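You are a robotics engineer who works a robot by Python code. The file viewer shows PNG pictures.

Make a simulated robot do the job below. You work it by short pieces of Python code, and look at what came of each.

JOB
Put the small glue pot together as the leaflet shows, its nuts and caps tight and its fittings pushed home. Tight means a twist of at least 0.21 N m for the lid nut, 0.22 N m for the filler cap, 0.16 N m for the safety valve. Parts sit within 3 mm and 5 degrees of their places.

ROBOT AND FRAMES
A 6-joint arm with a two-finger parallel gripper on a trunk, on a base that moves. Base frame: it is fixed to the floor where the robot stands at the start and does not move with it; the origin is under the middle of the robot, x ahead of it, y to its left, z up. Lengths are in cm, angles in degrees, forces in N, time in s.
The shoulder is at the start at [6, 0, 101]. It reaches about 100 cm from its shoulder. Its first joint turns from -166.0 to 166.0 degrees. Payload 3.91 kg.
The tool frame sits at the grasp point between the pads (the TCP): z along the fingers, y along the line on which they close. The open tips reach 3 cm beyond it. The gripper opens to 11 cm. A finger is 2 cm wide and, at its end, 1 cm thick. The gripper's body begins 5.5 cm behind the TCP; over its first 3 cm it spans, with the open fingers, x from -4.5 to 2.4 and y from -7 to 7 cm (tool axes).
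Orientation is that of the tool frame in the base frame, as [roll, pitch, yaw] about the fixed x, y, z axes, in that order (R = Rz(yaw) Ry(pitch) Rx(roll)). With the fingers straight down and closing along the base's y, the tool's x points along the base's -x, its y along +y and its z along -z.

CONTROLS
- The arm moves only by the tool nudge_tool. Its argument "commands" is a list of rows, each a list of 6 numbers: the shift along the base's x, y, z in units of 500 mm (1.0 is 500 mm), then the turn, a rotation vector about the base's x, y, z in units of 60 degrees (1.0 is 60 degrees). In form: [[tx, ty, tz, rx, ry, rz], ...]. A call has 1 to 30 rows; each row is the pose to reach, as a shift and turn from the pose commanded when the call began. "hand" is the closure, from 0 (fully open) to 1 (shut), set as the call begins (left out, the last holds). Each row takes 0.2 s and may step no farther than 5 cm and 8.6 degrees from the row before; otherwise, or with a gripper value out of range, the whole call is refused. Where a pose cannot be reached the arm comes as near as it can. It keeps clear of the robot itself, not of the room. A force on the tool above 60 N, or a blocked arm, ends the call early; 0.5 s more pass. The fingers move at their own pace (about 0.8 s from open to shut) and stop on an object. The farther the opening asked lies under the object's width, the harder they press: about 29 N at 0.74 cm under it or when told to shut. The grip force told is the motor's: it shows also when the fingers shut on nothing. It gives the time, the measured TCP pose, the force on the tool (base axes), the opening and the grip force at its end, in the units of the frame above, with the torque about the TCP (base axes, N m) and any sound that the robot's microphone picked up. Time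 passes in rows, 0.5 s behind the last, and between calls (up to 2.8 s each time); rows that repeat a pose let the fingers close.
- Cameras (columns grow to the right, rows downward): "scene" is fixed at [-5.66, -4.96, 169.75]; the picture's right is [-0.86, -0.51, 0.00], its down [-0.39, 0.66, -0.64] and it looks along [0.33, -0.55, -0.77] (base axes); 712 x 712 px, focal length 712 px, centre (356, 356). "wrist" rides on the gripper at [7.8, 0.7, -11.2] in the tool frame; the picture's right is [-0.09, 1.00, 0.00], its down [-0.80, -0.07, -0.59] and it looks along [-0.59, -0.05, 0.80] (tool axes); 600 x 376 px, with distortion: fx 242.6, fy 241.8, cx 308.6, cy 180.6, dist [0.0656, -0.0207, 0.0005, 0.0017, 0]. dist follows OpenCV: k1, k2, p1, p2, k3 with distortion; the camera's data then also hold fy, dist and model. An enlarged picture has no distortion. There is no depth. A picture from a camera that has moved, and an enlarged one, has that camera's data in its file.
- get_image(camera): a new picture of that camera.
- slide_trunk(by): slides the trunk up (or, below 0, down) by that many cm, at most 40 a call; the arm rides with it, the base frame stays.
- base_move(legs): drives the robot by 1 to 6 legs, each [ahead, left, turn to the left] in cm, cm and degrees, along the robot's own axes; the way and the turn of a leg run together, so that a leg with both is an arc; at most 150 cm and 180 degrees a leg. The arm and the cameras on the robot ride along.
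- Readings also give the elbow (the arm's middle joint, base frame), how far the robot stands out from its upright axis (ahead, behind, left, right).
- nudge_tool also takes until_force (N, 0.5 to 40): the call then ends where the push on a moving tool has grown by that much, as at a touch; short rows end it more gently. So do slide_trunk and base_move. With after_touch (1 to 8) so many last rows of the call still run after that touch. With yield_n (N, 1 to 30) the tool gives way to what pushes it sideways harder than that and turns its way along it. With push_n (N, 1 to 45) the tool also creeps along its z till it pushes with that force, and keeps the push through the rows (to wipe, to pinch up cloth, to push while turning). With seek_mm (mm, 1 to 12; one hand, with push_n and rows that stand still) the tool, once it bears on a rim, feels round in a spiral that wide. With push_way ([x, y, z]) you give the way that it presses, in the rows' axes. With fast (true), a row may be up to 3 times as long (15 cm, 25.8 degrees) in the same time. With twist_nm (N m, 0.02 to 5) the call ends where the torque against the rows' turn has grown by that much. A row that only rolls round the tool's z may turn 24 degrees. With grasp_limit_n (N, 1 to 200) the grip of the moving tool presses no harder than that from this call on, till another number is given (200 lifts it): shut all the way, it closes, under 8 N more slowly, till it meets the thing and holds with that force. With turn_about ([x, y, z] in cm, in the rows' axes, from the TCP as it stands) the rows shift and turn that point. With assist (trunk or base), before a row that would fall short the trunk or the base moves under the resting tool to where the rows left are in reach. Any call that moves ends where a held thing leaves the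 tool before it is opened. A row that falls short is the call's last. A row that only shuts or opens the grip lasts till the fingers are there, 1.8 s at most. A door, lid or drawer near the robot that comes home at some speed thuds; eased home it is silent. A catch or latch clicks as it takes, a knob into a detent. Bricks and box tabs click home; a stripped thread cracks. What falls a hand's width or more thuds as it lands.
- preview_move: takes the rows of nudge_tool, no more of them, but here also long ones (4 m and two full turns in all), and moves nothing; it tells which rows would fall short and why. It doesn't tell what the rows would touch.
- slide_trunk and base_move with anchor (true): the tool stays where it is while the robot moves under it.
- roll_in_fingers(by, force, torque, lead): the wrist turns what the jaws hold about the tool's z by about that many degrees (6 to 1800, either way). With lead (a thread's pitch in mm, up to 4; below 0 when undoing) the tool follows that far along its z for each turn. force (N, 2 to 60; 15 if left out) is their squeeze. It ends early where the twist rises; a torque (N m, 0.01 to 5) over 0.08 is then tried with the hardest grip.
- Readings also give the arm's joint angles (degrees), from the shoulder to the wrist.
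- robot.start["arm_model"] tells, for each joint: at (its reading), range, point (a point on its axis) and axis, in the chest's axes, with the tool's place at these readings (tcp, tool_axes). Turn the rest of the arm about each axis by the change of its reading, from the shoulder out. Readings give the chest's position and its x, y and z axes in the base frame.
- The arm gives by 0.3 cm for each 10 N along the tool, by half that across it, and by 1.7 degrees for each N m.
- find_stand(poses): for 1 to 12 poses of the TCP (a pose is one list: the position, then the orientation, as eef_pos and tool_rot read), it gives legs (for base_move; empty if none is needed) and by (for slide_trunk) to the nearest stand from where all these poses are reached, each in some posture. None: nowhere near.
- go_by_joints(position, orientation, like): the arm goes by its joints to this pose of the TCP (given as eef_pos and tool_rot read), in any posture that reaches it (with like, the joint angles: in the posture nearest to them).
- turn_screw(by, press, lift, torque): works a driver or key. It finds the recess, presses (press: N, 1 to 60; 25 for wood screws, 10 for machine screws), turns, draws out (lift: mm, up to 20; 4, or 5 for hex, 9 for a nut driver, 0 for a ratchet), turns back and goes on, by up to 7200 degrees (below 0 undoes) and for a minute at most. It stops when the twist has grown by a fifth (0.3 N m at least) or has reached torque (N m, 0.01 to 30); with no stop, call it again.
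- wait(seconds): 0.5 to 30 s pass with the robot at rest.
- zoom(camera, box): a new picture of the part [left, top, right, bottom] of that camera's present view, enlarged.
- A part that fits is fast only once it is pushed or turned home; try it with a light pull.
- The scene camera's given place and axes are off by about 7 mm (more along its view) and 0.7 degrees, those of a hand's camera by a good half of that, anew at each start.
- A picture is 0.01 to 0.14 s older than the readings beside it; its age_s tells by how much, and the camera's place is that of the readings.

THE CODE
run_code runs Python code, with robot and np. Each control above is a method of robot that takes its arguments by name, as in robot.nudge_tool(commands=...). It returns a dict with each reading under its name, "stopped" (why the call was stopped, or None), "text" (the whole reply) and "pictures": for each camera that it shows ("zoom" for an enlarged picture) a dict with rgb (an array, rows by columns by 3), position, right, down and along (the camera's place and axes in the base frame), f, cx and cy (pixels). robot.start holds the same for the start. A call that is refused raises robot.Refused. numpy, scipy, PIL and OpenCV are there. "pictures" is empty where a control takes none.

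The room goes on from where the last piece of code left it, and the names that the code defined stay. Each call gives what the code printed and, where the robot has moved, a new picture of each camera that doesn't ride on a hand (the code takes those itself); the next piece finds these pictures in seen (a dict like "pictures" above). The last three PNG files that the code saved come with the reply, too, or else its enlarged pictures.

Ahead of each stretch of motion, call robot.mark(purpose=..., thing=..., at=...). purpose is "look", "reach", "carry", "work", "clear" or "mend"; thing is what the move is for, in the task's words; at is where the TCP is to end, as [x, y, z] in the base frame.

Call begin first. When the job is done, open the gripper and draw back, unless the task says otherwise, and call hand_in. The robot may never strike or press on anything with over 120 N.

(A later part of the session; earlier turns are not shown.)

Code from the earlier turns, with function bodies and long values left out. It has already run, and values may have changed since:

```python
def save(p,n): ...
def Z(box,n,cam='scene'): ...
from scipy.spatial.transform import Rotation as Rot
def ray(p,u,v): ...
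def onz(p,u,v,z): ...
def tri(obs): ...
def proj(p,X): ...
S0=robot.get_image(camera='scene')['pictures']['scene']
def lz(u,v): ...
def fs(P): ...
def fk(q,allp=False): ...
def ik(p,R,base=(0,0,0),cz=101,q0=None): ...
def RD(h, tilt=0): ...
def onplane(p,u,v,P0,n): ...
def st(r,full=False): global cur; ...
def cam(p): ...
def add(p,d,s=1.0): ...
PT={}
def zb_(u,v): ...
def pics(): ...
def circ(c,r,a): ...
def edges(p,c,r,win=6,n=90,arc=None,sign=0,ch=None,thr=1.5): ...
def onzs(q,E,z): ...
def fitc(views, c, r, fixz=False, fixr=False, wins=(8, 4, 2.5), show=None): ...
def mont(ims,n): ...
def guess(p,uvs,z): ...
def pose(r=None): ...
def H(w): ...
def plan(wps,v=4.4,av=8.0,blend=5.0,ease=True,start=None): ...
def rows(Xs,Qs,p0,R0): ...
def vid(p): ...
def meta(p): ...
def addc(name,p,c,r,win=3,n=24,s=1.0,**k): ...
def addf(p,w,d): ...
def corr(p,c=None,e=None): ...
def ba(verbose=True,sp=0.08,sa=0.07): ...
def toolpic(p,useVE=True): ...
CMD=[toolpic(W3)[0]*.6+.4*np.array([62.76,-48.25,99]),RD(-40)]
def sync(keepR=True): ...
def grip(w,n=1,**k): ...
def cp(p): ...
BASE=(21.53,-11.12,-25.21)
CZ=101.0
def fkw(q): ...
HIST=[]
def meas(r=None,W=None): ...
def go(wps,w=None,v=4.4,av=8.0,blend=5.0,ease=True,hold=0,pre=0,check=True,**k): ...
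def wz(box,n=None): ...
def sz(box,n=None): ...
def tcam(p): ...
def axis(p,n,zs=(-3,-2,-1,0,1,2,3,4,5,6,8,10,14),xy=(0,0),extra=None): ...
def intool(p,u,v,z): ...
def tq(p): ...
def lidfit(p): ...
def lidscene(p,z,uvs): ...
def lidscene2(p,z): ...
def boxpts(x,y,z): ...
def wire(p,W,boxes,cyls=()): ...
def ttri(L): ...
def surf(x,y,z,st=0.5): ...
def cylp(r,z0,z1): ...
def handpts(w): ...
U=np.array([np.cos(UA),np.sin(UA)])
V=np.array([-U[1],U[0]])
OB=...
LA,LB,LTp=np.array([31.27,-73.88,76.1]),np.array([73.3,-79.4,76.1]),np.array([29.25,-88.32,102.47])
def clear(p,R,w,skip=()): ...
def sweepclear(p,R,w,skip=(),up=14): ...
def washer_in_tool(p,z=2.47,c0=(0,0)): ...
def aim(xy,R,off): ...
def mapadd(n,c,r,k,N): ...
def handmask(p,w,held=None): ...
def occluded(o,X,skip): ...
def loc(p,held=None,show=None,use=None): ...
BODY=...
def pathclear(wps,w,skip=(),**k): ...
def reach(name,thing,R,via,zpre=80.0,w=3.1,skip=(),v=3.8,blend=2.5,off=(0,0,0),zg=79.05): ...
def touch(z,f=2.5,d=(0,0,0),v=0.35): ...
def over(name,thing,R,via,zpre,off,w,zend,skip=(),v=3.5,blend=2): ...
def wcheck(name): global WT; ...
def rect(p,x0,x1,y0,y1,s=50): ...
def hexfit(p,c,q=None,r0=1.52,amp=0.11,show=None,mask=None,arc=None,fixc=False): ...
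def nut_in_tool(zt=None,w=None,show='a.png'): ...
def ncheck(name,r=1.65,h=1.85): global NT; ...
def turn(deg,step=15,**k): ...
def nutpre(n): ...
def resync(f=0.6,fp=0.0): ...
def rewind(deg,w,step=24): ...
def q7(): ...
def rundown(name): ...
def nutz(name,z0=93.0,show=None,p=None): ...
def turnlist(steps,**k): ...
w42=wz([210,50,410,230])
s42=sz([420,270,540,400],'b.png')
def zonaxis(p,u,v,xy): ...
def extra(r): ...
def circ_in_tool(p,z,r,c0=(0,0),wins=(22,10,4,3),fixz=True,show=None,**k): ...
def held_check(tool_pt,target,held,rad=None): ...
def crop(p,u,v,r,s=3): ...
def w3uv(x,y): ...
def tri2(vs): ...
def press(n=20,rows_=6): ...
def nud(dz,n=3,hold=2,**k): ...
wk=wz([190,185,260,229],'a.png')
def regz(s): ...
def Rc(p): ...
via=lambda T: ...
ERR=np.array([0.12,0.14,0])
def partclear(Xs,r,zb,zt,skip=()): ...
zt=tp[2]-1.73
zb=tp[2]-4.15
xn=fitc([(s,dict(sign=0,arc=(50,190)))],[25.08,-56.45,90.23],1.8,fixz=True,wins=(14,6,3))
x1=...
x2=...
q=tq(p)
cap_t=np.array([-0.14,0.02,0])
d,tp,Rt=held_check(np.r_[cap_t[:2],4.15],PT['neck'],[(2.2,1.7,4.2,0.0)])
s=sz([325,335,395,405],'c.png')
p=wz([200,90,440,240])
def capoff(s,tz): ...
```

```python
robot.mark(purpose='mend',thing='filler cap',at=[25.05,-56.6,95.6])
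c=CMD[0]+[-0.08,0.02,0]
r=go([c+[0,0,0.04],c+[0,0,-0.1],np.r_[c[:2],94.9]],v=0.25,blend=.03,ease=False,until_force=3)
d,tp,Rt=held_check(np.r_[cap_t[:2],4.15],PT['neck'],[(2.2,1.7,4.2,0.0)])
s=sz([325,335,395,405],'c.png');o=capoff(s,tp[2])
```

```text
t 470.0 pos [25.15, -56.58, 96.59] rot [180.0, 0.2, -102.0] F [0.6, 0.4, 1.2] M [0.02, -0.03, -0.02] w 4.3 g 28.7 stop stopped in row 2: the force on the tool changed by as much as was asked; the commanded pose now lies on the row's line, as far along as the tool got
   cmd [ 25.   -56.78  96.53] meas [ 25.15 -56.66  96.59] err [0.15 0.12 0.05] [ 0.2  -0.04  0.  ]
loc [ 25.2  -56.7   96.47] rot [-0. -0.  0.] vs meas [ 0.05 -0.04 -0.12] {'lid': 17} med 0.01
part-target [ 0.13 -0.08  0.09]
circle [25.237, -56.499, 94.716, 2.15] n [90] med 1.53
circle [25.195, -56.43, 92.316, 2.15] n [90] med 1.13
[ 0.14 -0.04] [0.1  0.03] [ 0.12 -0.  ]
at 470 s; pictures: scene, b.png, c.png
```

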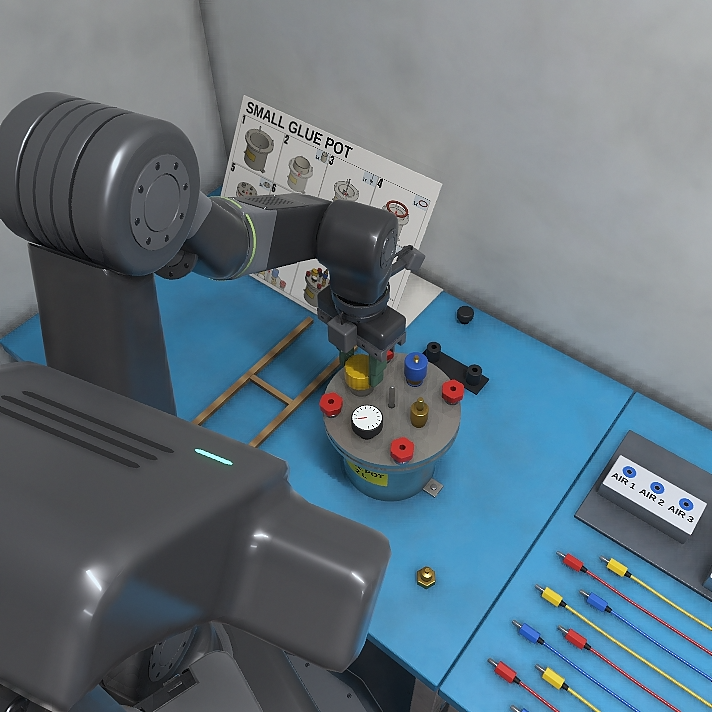

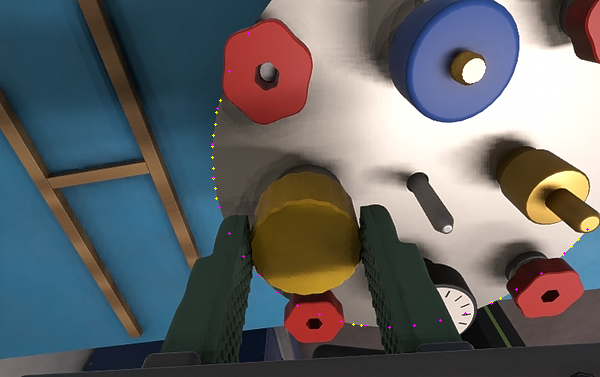

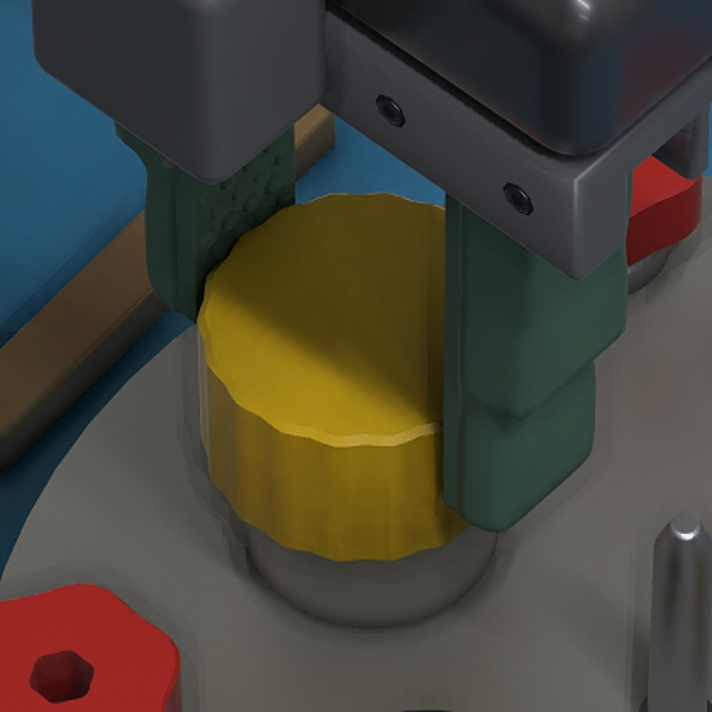

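```python
CMD[0]=np.array([24.92,-56.76,96.5])
c=CMD[0]+[-0.11,0.02,0]
r=go([c+[0,0,0.10],c+[0,0,-0.1],np.r_[c[:2],94.9]],v=0.2,blend=.03,ease=False,until_force=3)
CMD[0][:2]=c[:2]
d,tp,Rt=held_check(np.r_[cap_t[:2],4.15],PT['neck'],[(2.2,1.7,4.2,0.0)])
s=sz([325,335,395,405],'c.png');o=capoff(s,tp[2])
```

```text
t 472.0 pos [25.09, -56.52, 95.51] rot [180.0, 0.2, -102.0] F [-0.2, -0.4, -1.9] M [0.0, -0.01, 0.01] w 4.3 g 28.6 stop stopped in row 7: the force on the tool changed by as much as was asked; the commanded pose now lies on the row's line, as far along as the tool got
   cmd [ 24.81 -56.74  95.51] meas [ 25.08 -56.58  95.52] err [0.27 0.16 0.  ] [ 0.2  -0.04  0.  ]
loc [ 25.04 -56.65  95.56] rot [0.   0.01 0.  ] vs meas [-0.04 -0.07  0.04] {'lid': 19} med 0.014
part-target [-0.03 -0.03 -0.82]
circle [25.082, -56.453, 93.809, 2.15] n [90] med 1.66
circle [25.035, -56.381, 91.409, 2.15] n [90] med 1.08
[-0.01  0.01] [-0.06  0.08] [-0.03  0.05]
at 472 s; pictures: scene, b.png, c.png
```

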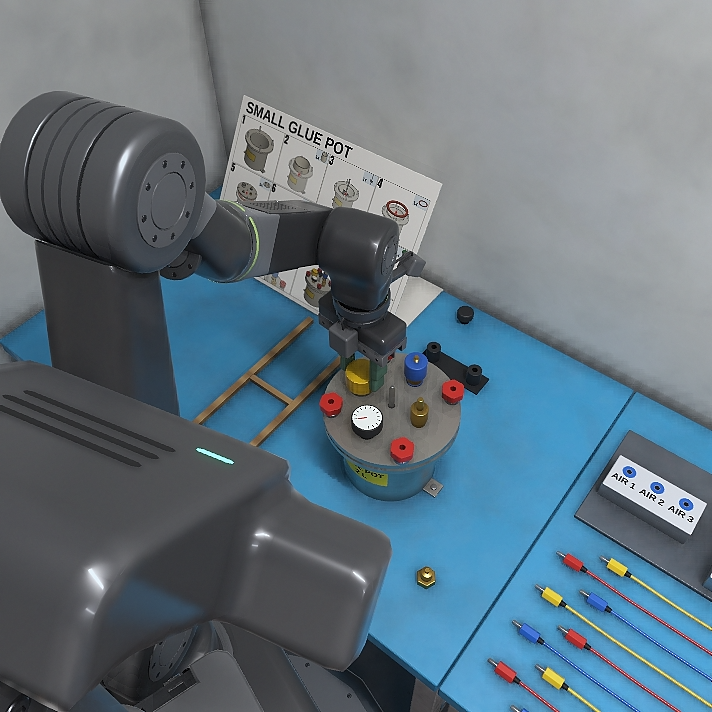

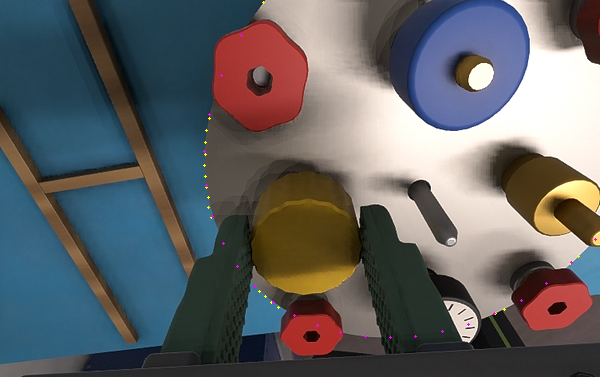

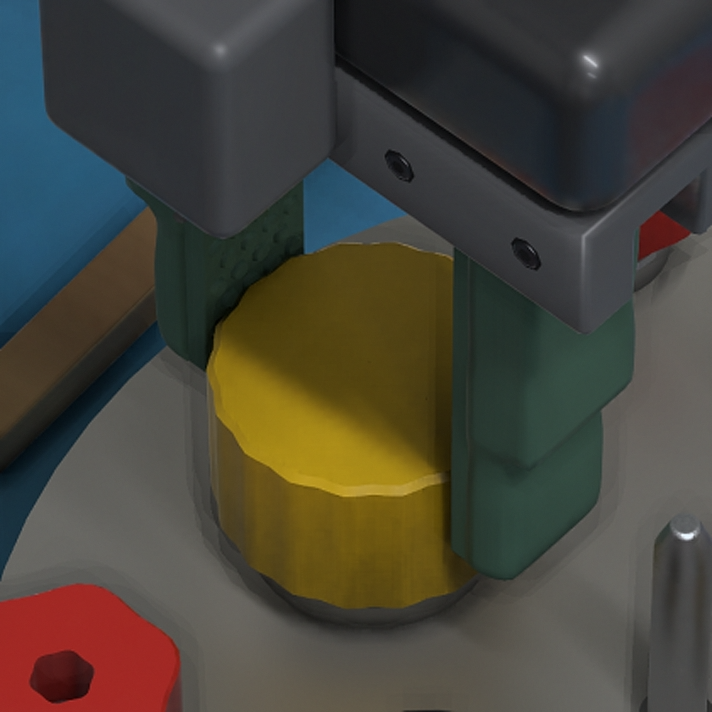

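```python
for z,w in((95.5,4.3),(95.0,4.3),(95.0,5.0),(95.3,5.0)):
    print(z,w,min(clear(np.array([25.08,-56.45,z]),RD(h),w,('neck',))[0] for h in range(0,180,6)))
robot.mark(purpose='work',thing='filler cap',at=[25.08,-56.45,95.1])
ta=(CMD[1]@cap_t).tolist();print(ta,q7())
try:
    r=turn(328,step=15,push_n=4,twist_nm=0.15,turn_about=ta)
except robot.Refused as e:
    print('refused',e)
```

```text
95.5 4.3 (0.9, 'shaft')
95.0 4.3 (0.68, 'shaft')
95.0 5.0 (0.36, 'shaft')
95.3 5.0 (0.53, 'shaft')
[0.009544684699810214, 0.14109889791908797, 0.0] -161.9
t 476.8 pos [25.05, -56.48, 95.4] rot [180.0, 0.4, -69.9] F [0.7, -1.3, 2.3] M [-0.03, -0.02, 0.04] w 4.3 g 29.1 stop None
   turned 328.3 q7 166.4 dz -0.188 meas [ 25.03 -56.48  95.33] []
at 477 s; pictures: scene
```

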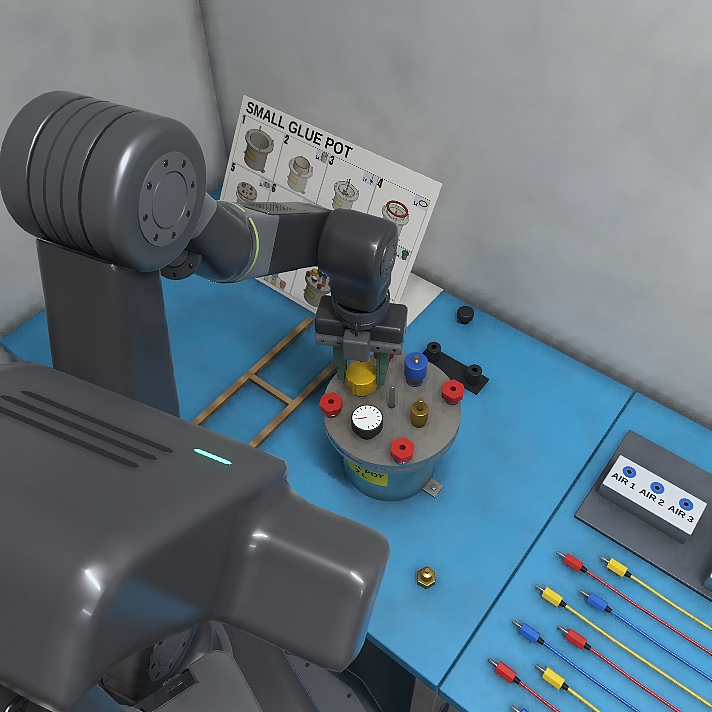

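```python
def capz():
    s=sz([325,335,395,405],'c.png');m=meas()
    x1=fitc([(s,dict(sign=-1,ch=[1,0,-1],arc=(-90,-20)))],[25.08,-56.45,m[2]-1.75],2.15,fixz=True,fixr=True,wins=(16,8,6))
    x2=fitc([(s,dict(sign=-1,ch=[1,0,-1],arc=(75,160)))],[25.08,-56.45,m[2]-4.15],2.15,fixz=True,fixr=True,wins=(16,8,6))
    print('top',zonaxis(s,*proj(corr(s),x1[:3])[0],xn),'bottom',zonaxis(s,*proj(corr(s),x2[:3])[0],xn))
    return s
print('before: bottom',zonaxis(s,*proj(corr(s),[25.035,-56.381,91.409])[0],xn),'top',zonaxis(s,*proj(corr(s),[25.082,-56.453,93.809])[0],xn))
s=capz()
CMD[0][:2]=CMD[0][:2]+np.array(ta)[:2]-(CMD[1]@cap_t)[:2]
p=wz([200,90,440,240]);axis(p,'a.png');print(circ_in_tool(p,1.75,2.15,c0=(-0.14,0),wins=(10,6,4),fixz=True,sign=-1,ch=[0,1,-1],show='b.png'))
print(CMD[0],meas())
```

```text
before: bottom (np.float64(91.274), array([-0., -0.])) top (np.float64(93.788), array([-0., -0.]))
circle [25.347, -56.09, 93.577, 2.15] n [83] med 1.79
circle [25.034, -56.354, 91.177, 2.15] n [90] med 1.12
top (np.float64(93.333), array([0.35, 0.21])) bottom (np.float64(91.01), array([0.01, 0.  ]))
circle [24.813, -56.593, 93.577, 2.15] n [89] med 0.75
(array([-0.15,  0.02,  1.75]), np.float64(2.150486153556505))
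[ 24.89 -56.72  95.33] [ 25.03 -56.48  95.33]
at 477 s; pictures: c.png, a.png, b.png
```

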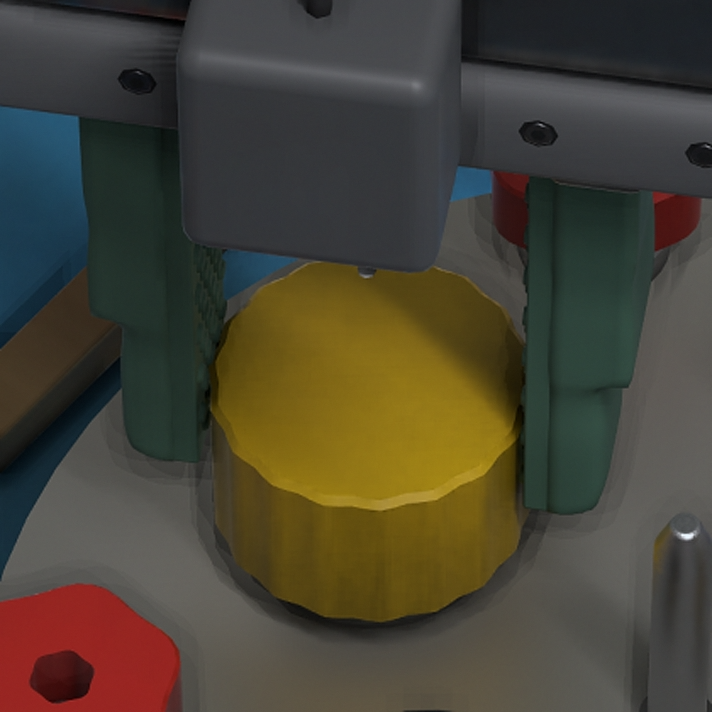

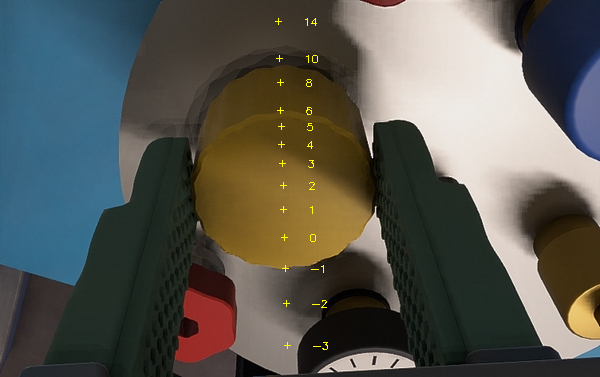

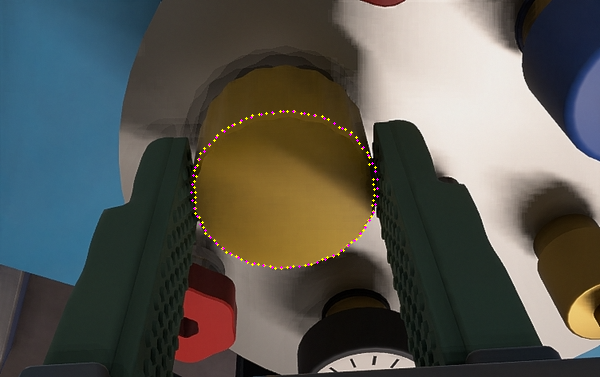

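```python
def rewind2(deg,w,ta,step=24):
    n=int(np.ceil(abs(deg)/step));a=np.r_[0,np.arange(1,n+1)*deg/n]
    r=robot.nudge_tool(commands=[[0,0,0,0,0,x/60] for x in a],hand=H(w),turn_about=ta);st(r)
    R1=Rot.from_euler('z',deg,degrees=True).as_matrix();CMD[0]=CMD[0]+np.array(ta)-R1@ta;CMD[1]=R1@CMD[1]
    assert r['stopped'] is None
rewind2(328,5.1,(CMD[1]@cap_t).tolist())
s=capz()
p=wz([200,90,440,240]);m=meas();a,_=circ_in_tool(p,m[2]-93.56,2.15,c0=(-0.14,0),wins=(10,6,4),fixz=True,sign=-1,ch=[0,1,-1],show='b.png');print(a,m,q7())
```

```text
t 480.7 pos [24.99, -56.44, 95.21] rot [179.8, 0.3, -101.9] F [0.2, -0.5, -0.1] M [-0.01, -0.01, -0.01] w 5.09 g 0.1 stop None
circle [25.118, -56.526, 93.44, 2.15] n [90] med 1.17
circle [25.086, -56.438, 91.04, 2.15] n [90] med 1.11
top (np.float64(93.522), array([-0.01, -0.  ])) bottom (np.float64(91.003), array([0.01, 0.01]))
circle [24.864, -56.584, 93.697, 2.159] n [90] med 0.81
[-0.16 -0.02  1.63] [ 24.94 -56.51  95.19] -161.9
at 481 s; pictures: scene, c.png, b.png
```

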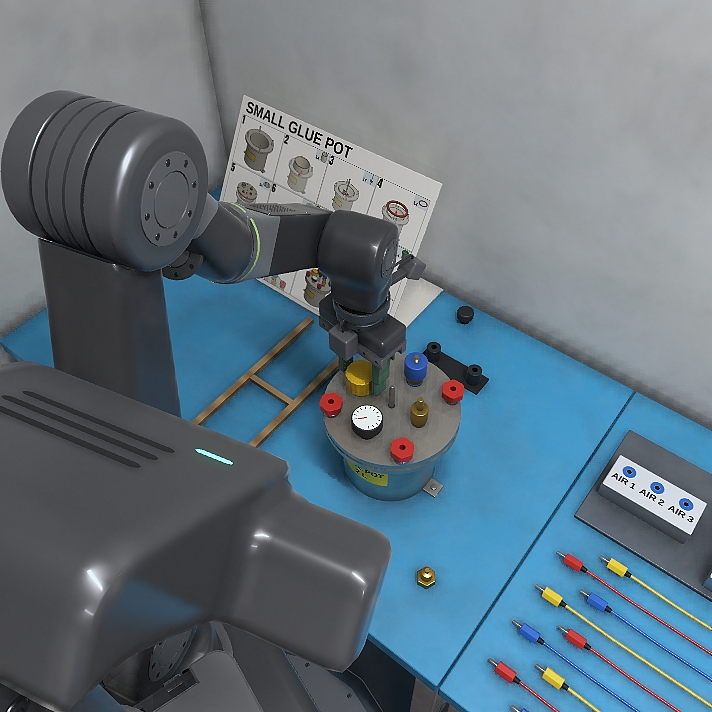

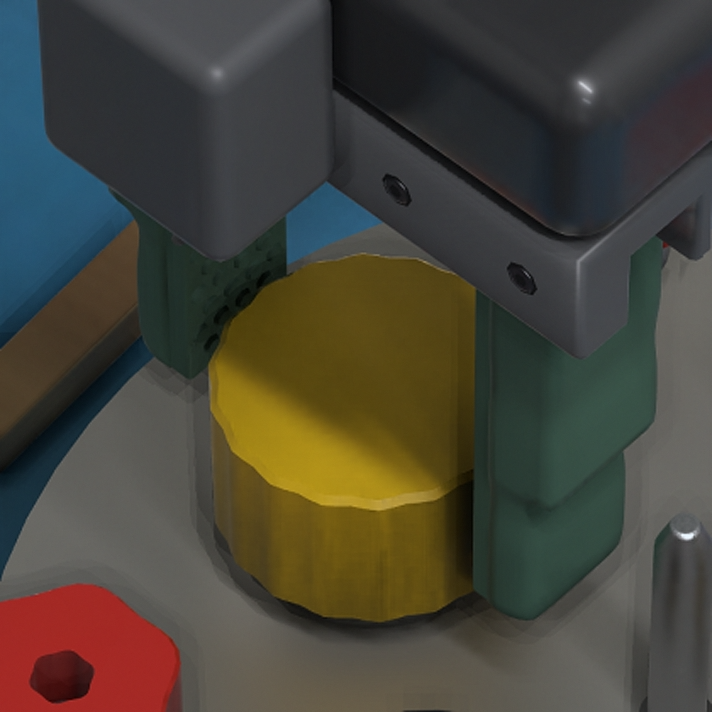

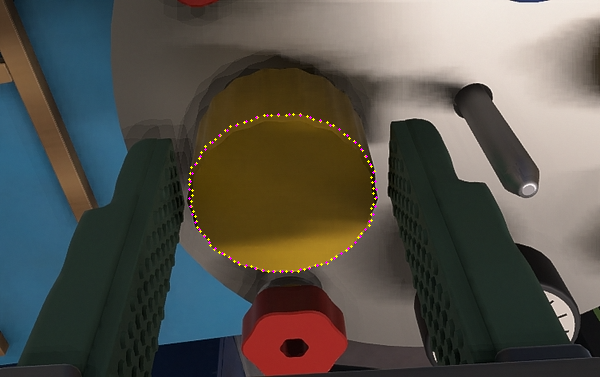

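```python
grip(0)
cap_t=np.array([-0.15,0.0,0]);ta=(CMD[1]@cap_t).tolist()
r=turn(328,step=11,push_n=3,twist_nm=0.13,turn_about=ta)
CMD[0][:2]=CMD[0][:2]+np.array(ta)[:2]-(CMD[1]@cap_t)[:2]
s=capz()
```

```text
t 482.0 pos [24.99, -56.43, 95.19] rot [179.9, 0.4, -101.7] F [2.6, 0.8, 2.0] M [-0.03, -0.04, 0.0] w 4.27 g 29.1 stop None
t 488.4 pos [25.1, -56.48, 94.86] rot [179.9, 0.4, -69.9] F [2.0, 0.8, 2.1] M [0.01, 0.0, 0.06] w 4.27 g 28.7 stop None
   turned 328.6 q7 166.4 dz -0.399 meas [ 25.12 -56.53  94.83] []
circle [25.562, -56.078, 93.077, 2.15] n [71] med 2.42
circle [25.104, -56.498, 90.677, 2.15] n [90] med 1.17
top (np.float64(92.965), array([0.52, 0.31])) bottom (np.float64(90.72), array([-0., -0.]))
at 488 s; pictures: scene, c.png
```

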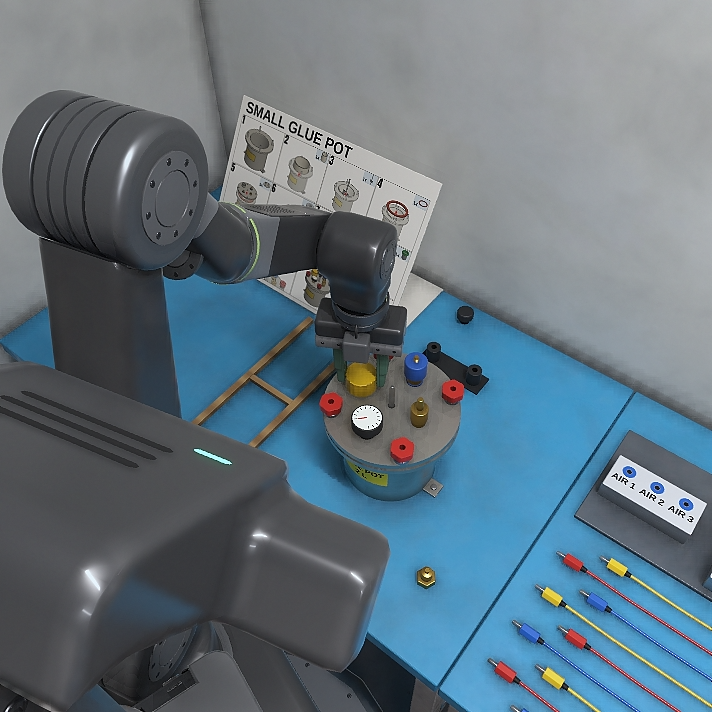

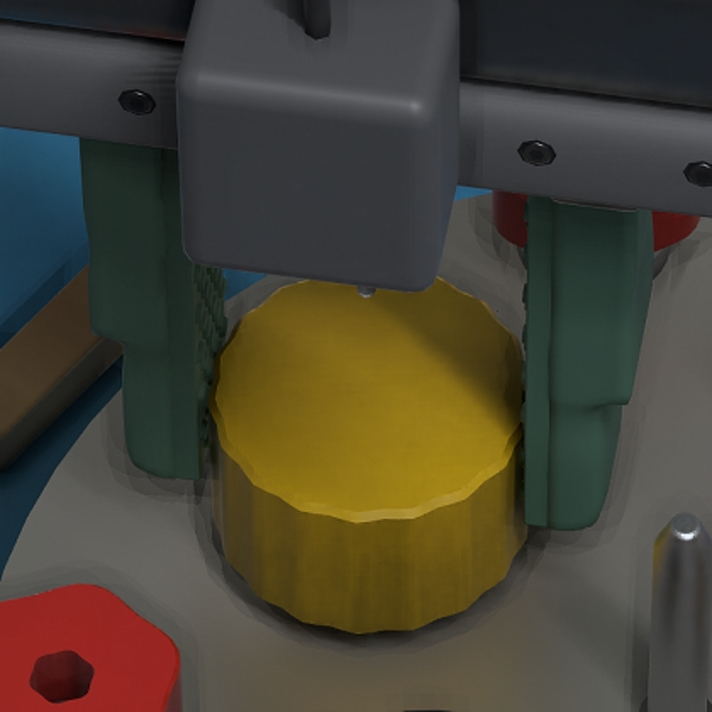

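```python
print(min(clear(np.array([25.08,-56.45,94.7])-RD(h)@cap_t,RD(h),5.1,('neck',))[0] for h in range(110,226,5)))
CMD[0][2]=94.75
rewind2(115,5.1,(CMD[1]@cap_t).tolist())
p=wz([200,90,440,240]);m=meas();a,_=circ_in_tool(p,m[2]-93.28,2.15,c0=(-0.14,0),wins=(10,6,4),fixz=True,sign=-1,ch=[0,1,-1],show='b.png');print(a,m,q7())
grip(0)
ta=(CMD[1]@np.r_[a[0],0,0]).tolist()
r=turnlist([3.8]*30,twist_nm=0.31,turn_about=ta)
s=capz()
```

```text
(0.53, 'studpm')
t 490.5 pos [25.21, -56.28, 94.81] rot [179.7, 0.1, 45.2] F [0.4, -0.6, -0.8] M [-0.01, 0.01, -0.01] w 5.07 g 0.1 stop None
circle [24.866, -56.491, 93.259, 2.138] n [90] med 0.82
[-0.06 -0.05  1.49] [ 25.19 -56.34  94.77] 51.2
t 491.5 pos [25.12, -56.38, 94.88] rot [179.9, 0.0, 45.2] F [-1.9, 1.9, 3.1] M [-0.07, -0.02, -0.03] w 4.32 g 29.1 stop None
t 496.0 pos [25.06, -56.34, 94.88] rot [179.9, 0.1, -25.8] F [0.1, -3.6, -0.2] M [-0.34, 0.18, -0.21] w 4.32 g 29.1 stop stopped in row 20: the torque grew by the amount asked; the commanded pose is now the measured one
   turned 71.1 q7 122.3 ['stopped in row 20: the torque grew by the amount asked; the commanded pose is now the measured one']
circle [25.151, -56.58, 93.041, 2.15] n [90] med 1.26
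circle [25.114, -56.479, 90.641, 2.15] n [90] med 1.07
top (np.float64(93.205), array([-0.01, -0.  ])) bottom (np.float64(90.669), array([0.01, 0.01]))
at 496 s; pictures: scene, b.png, c.png
```

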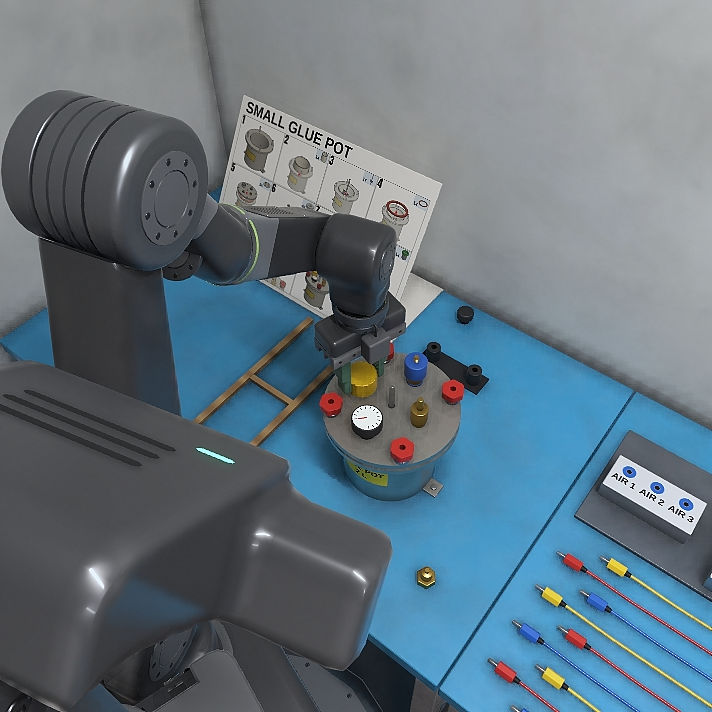

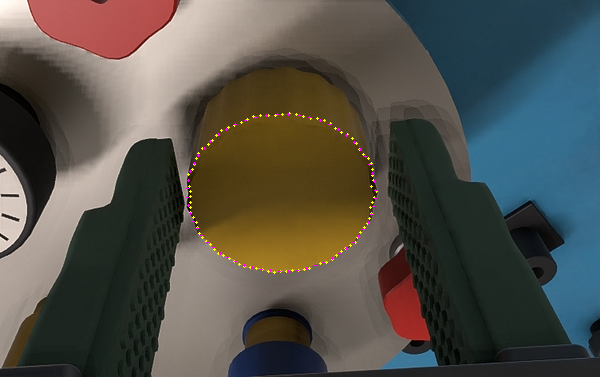

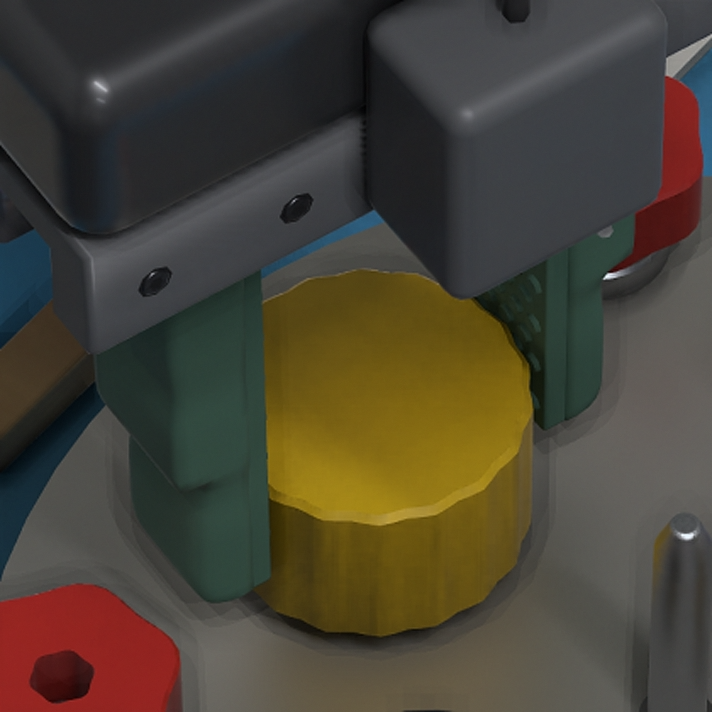

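```python
def lean(deg,n=2,hold=3):
    a=list(np.arange(1,n+1)*deg/n)+[deg]*hold;h0=q7()
    r=robot.nudge_tool(commands=[[0,0,0,0,0,-x/60] for x in a]);st(r);extra(r);print('  dq7',q7()-h0)
    CMD[1]=Rot.from_euler('z',-deg,degrees=True).as_matrix()@CMD[1];return r
r=lean(1.2)
```

```text
t 497.0 pos [25.05, -56.35, 94.88] rot [-180.0, 0.1, -25.8] F [0.0, -1.9, 0.9] M [-0.03, 0.06, 0.2] w 4.32 g 29.1 stop None
    ['mean force: [1.79, -0.16, 2.01]']
  dq7 0.0
at 497 s; pictures: scene
```

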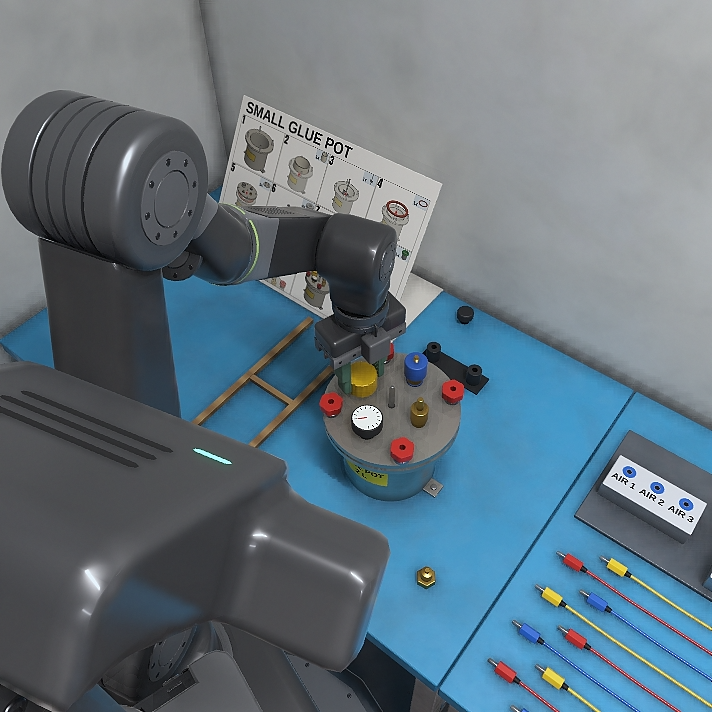

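```python
r=lean(0.45,n=1,hold=3)
```

```text
t 497.9 pos [25.06, -56.35, 94.87] rot [179.9, 0.0, -26.4] F [0.3, -0.4, 2.7] M [-0.19, 0.06, 0.29] w 4.32 g 29.0 stop None
    ['mean force: [0.27, -1.87, 2.08]']
  dq7 0.7000000000000028
at 498 s; pictures: scene
```

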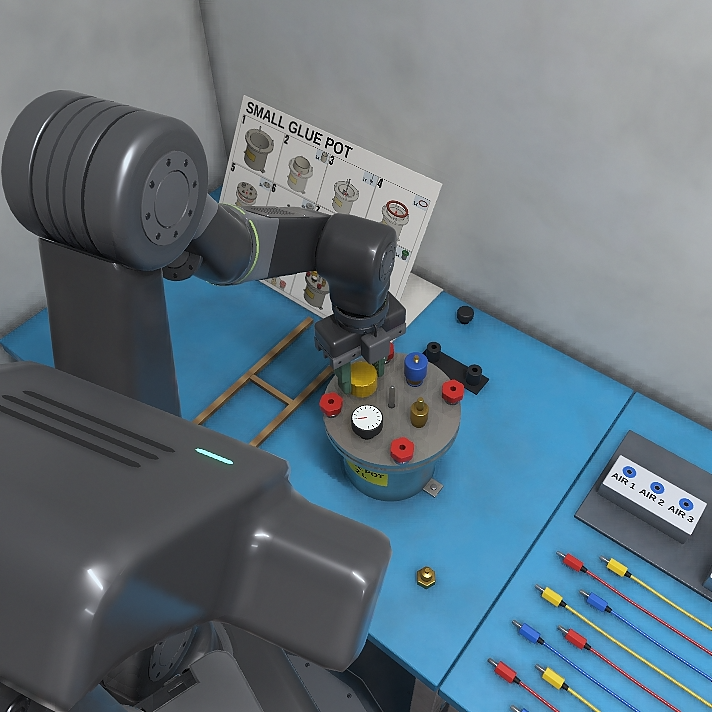

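```python
for pp,uv in((wk,[(0,153),(180,265),(355,377)]),(w42,[(441+(1340-1196)/3-66,227+293/3-66),(441+(1592-1196)/3-66,227+275/3-66)]),(s42,[(175+(830-796)/2,122+20/2),(175+(1140-796)/2,122+183/2)])):
    X=np.array([onz(corr(pp),u,v,76.08) for u,v in uv]);print(X,(X[:,:2]-PT['knob'][:2])@V)
mont([wk,crop(s42,275,232,70,3),crop(w42,441,227,40,5)],'a.png')
xk=fitc([(wk,dict(sign=0,arc=(190,360))),(s42,dict(sign=0,arc=(-150,20)))],PT['knob'],1.45,wins=(12,6,4),show='b.png')
print(BODY.min(0),BODY.max(0))
for z in(-6,-8,-10,-12,-14,-17,-20,-24,-28):
    b=BODY[np.abs(BODY[:,2]-z)<1.01]
    if len(b): print(z,b.min(0)[:2],b.max(0)[:2])
```

```text
[[ 16.71 -90.55  76.08]
 [ 21.   -91.11  76.08]
 [ 25.62 -91.8   76.08]] [-4.34 -4.33 -4.41]
[[ 21.23 -91.46  76.08]
 [ 27.32 -92.26  76.08]] [-4.65 -4.63]
[[ 27.24 -92.12  76.08]
 [ 21.2  -91.29  76.08]] [-4.51 -4.48]
circle [22.156, -87.627, 78.156, 1.503] n [89, 90] med 1.1
[ -4.98  -5.7  -25.  ] [10.6  5.7 -5.5]
-6 [-4.5 -5.7] [2.4 5.7]
-8 [-4.5 -5.7] [2.4 5.7]
-10 [-4.5 -5.7] [10.6  5.7]
-12 [-4.29 -4.3 ] [10.6  4.3]
-14 [-4.29 -4.3 ] [10.6  4.3]
-17 [-4.98 -5.  ] [5. 5.]
-20 [-4.98 -5.  ] [5. 5.]
-24 [-4.98 -5.  ] [5. 5.]
at 498 s; pictures: a.png, b.png
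```

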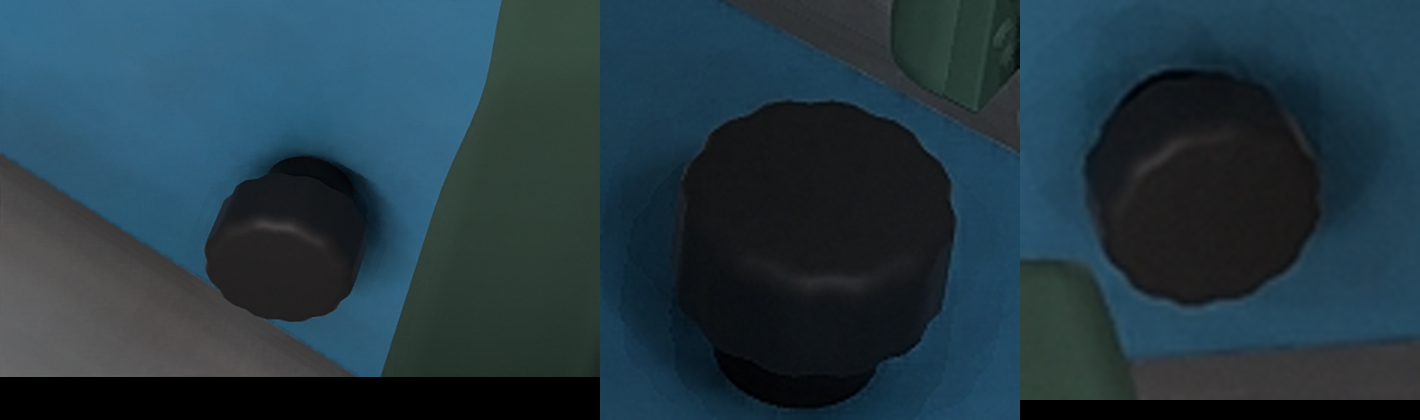

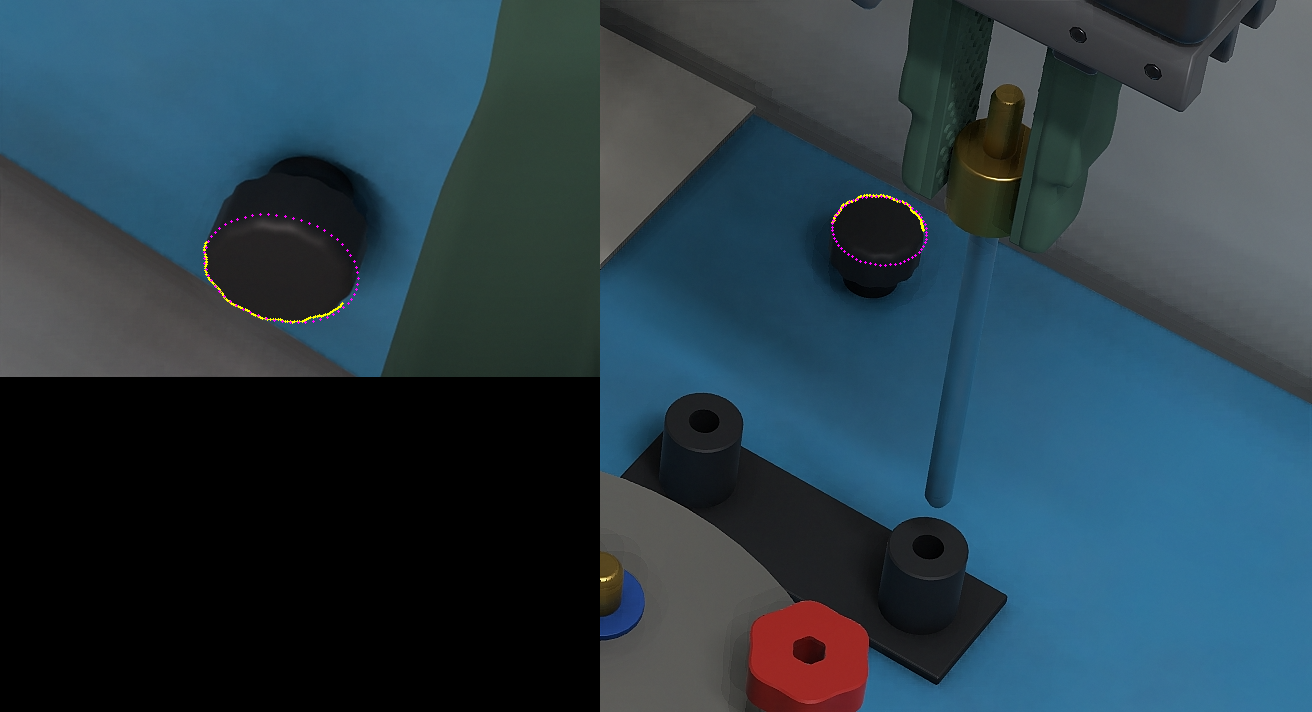

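```python
c0,r0=guess(s42,[(243,280),(255,294),(273,298),(290,293),(298,283)],76.08);print(c0,r0)
xs1=fitc([(s42,dict(sign=1,arc=(50,175)))],c0,r0,fixz=True,wins=(4,3))
c1,r1=guess(wk,[(271,172),(285,160),(305,156),(335,165),(353,188)],76.08);print(c1,r1)
xs2=fitc([(wk,dict(sign=1,arc=(50,160)))],c1,r1,fixz=True,wins=(4,3))
ax=(xs1[:2]+xs2[:2])/2
for pp,arc,a_ in((wk,(190,360),xs2),(s42,(-150,20),xs1)):
    x=fitc([(pp,dict(sign=0,arc=arc))],PT['knob'],1.45,fixz=True,wins=(12,6,4));print(zonaxis(pp,*proj(corr(pp),x[:3])[0],a_[:2]))
print('head bottom',zonaxis(wk,295,173,xs2[:2]+1.47*np.array([-.15,.99])),zonaxis(s42,277,287,xs1[:2]+1.47*np.array([-.32,.95])))
```

```text
[ 22.18 -87.46  76.08] 0.9036625554658929
circle [22.169, -87.444, 76.08, 0.9] n [90] med 0.15
[ 22.04 -87.31  76.08] 0.8549043701892163
circle [22.023, -87.327, 76.08, 0.858] n [90] med 0.27
circle [22.39, -85.984, 79.244, 2.12] n [58] med 1.1
(np.float64(78.156), array([0.69, 0.19]))
circle [21.923, -86.728, 79.244, 1.399] n [90] med 0.47
(np.float64(78.445), array([0., 0.]))
head bottom (np.float64(77.285), array([-0.51, -0.12])) (np.float64(77.282), array([-0.24, -0.08]))
at 498 s; pictures: none, as the robot has not moved
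```

```python
PT['knob']=np.array([22.12,-87.40,78.45]);OB['knob']=(PT['knob'][:2].copy(),1.5,76,78.45)
OB['neck']=(PT['neck'][:2].copy(),2.2,90,93.25)
print(LA,LB,LTp,'U of leaflet edge',(np.array([LA,LB,LTp])[:,:2]-PT['knob'][:2])@U)
print('stand corner',onz(corr(s42),155,105,76.1),(onz(corr(s42),155,105,76.1)[:2]-PT['knob'][:2])@U,(onz(corr(s42),0,268,76.1)[:2]-PT['knob'][:2])@U)
print('wall used',(np.array([23.3,-91.6])-PT['knob'][:2])@V)
for h in(-110,-97.5,-90,-82,-75,-65):
  for th in(20,25):
    R=RD(h,th);P=np.r_[PT['knob'][:2],77.8]-R@[0,0,2.2]
    hp=handpts(4.0)@R.T+P
    print(h,th,np.round(P,2),clear(P,R,4.0,('knob',))[:3],'maxU',round(((hp[:,:2]-PT['knob'][:2])@U).max(),2),'minz',round(hp[:,2].min(),2),np.round(ik(P,R,BASE,CZ)[0],0))
mont([sz([370,240,490,360]),crop(S0,420,300,50,7)],'a.png')
```

```text
[ 31.27 -73.88  76.1 ] [ 73.3 -79.4  76.1] [ 29.25 -88.32 102.47] U of leaflet edge [ 7.29 49.69  7.19]
stand corner [ 28.87 -92.63  76.1 ] 7.374959285866616 7.229416339133509
wall used -4.008546646093019
-110 20 [ 22.38 -86.69  79.87] [(1.47, 'leaflet'), (2.17, 'wall'), (6.53, 'holder2')] maxU 6.98 minz 76.71 [ 61.  68.   0.  55. -13.  39.  32.]
-110 25 [ 22.44 -86.53  79.79] [(1.54, 'leaflet'), (2.14, 'wall'), (5.84, 'holder2')] maxU 7.44 minz 76.65 [ 61.  67.   0.  60. -19.  31.  39.]
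-97.5 20 [ 22.22 -86.65  79.87] [(1.9, 'leaflet'), (2.58, 'wall'), (6.76, 'holder2')] maxU 5.7 minz 76.71 [62. 68.  0. 55. -5. 38. 14.]
-97.5 25 [ 22.24 -86.48  79.79] [(1.66, 'leaflet'), (2.76, 'wall'), (5.94, 'holder2')] maxU 5.7 minz 76.65 [62. 66.  0. 60. -9. 29. 17.]
-90 20 [ 22.12 -86.65  79.87] [(2.39, 'wall'), (2.49, 'leaflet'), (6.67, 'lid')] maxU 5.6 minz 76.71 [63. 67.  0. 54. -1. 38.  2.]
-90 25 [ 22.12 -86.47  79.79] [(2.37, 'wall'), (2.51, 'leaflet'), (5.7, 'lid')] maxU 5.51 minz 76.65 [63. 66.  0. 59. -1. 30.  2.]
-82 20 [ 22.02 -86.65  79.87] [(2.02, 'wall'), (3.22, 'leaflet'), (6.58, 'holder2')] maxU 5.39 minz 76.71 [ 64.  68.   0.  53.   4.  40. -10.]
-82 25 [ 21.99 -86.48  79.79] [(1.99, 'wall'), (3.22, 'leaflet'), (5.64, 'lid')] maxU 5.2 minz 76.65 [ 65.  66.   0.  57.   6.  32. -12.]
-75 20 [ 21.93 -86.67  79.87] [(1.72, 'wall'), (3.61, 'leaflet'), (6.34, 'holder2')] maxU 5.12 minz 76.71 [ 65.  68.   0.  52.   8.  41. -20.]
-75 25 [ 21.88 -86.5   79.79] [(1.69, 'wall'), (3.57, 'leaflet'), (5.61, 'holder1')] maxU 4.85 minz 76.65 [ 66.  66.   0.  55.  12.  34. -24.]
-65 20 [ 21.8  -86.72  79.87] [(1.26, 'wall'), (3.94, 'leaflet'), (5.89, 'holder2')] maxU 4.6 minz 76.71 [ 66.  68.   0.  50.  12.  45. -34.]
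-65 25 [ 21.73 -86.56  79.79] [(1.32, 'wall'), (4.22, 'leaflet'), (5.18, 'holder1')] maxU 4.22 minz 76.65 [ 67.  67.   0.  53.  18.  39. -39.]
at 498 s; pictures: a.png
```

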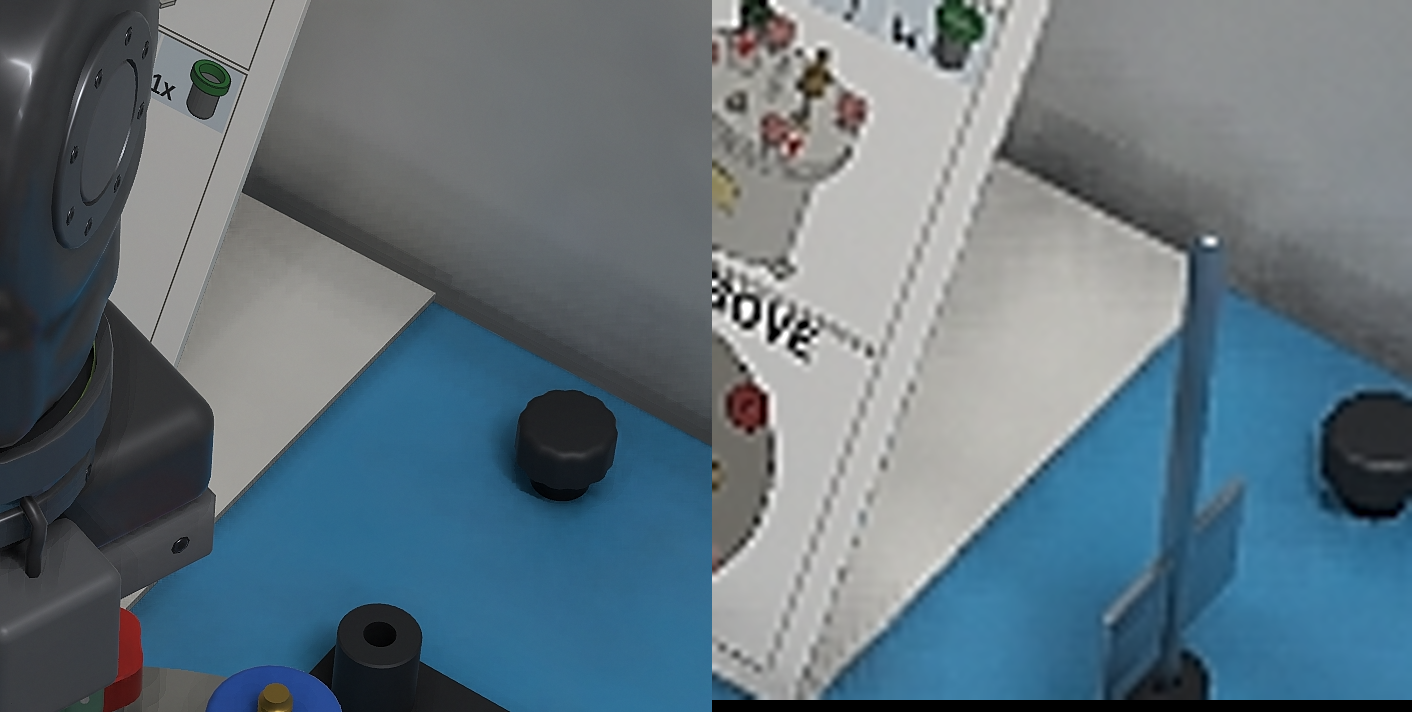

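```python
robot.mark(purpose='clear',thing='filler cap',at=[25.05,-56.4,100.3])
grip(5.1)
m=meas();yaw=cur['tool_rot'][2];hnow=yaw-180;print(m,hnow,q7())
# the twist stop set the commanded pose to the measured one
CMD[0]=m-np.array([0.1,0.15,0]);CMD[1]=RD(hnow)
s=capz()
Rk=RD(-85,21);Pk=np.r_[PT['knob'][:2],77.8]-Rk@[0,0,2.2];Pk0=Pk-3.3*Rk[:,2]-ERR
c=CMD[0].copy()
wps=[([c[0],c[1],100.0],RD(hnow)),([21.5,-70,99.3],RD(-115,10)),(Pk0-12*Rk[:,2],Rk),(Pk0,Rk)]
Xs,Qs,p0,R0=plan(wps,start=CMD,v=3.0,av=8.4,blend=2.0)
print(len(Xs),[clear(x,q.as_matrix(),5.1,('knob',))[0] for x,q in zip(Xs,Qs)])
print([np.round(ik(x,q.as_matrix(),BASE,CZ)[0]).tolist() for x,q in list(zip(Xs,Qs))[::4]])
print(robot.preview_move(commands=rows(Xs,Qs,p0,R0))['text'])
```

```text
t 498.8 pos [25.04, -56.34, 94.84] rot [180.0, 0.1, -27.0] F [0.0, 0.5, -0.6] M [0.0, 0.0, 0.01] w 5.11 g 0.0 stop None
[ 25.06 -56.4   94.74] -207.0 123.5
circle [25.177, -56.608, 92.988, 2.15] n [81] med 1.26
circle [25.131, -56.512, 90.588, 2.15] n [90] med 1.12
top (np.float64(93.199), array([0., 0.])) bottom (np.float64(90.666), array([0.01, 0.01]))
23 [(0.21, 'neck'), (2.03, 'neck'), (2.66, 'regon'), (2.86, 'regon'), (3.04, 'regon'), (3.37, 'neck'), (2.45, 'regon'), (1.91, 'regon'), (1.38, 'regstub'), (1.7, 'regon'), (1.98, 'regon'), (2.98, 'regon'), (4.39, 'regon'), (6.47, 'regon'), (8.4, 'lid'), (6.85, 'leaflet'), (5.31, 'leaflet'), (4.2, 'leaflet'), (3.57, 'leaflet'), (2.56, 'leaflet'), (2.55, 'leaflet'), (2.55, 'leaflet'), (2.58, 'leaflet')]
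[[59.0, 28.0, 0.0, 97.0, 0.0, 55.0, 123.0], [59.0, 28.0, 0.0, 90.0, -3.0, 61.0, 103.0], [60.0, 32.0, 0.0, 85.0, -6.0, 59.0, 71.0], [62.0, 36.0, 0.0, 79.0, -6.0, 57.0, 36.0], [64.0, 47.0, 0.0, 68.0, -0.0, 47.0, 2.0], [64.0, 60.0, 0.0, 59.0, 2.0, 40.0, -6.0]]
every row is in reach
at 499 s; pictures: scene, c.png
```

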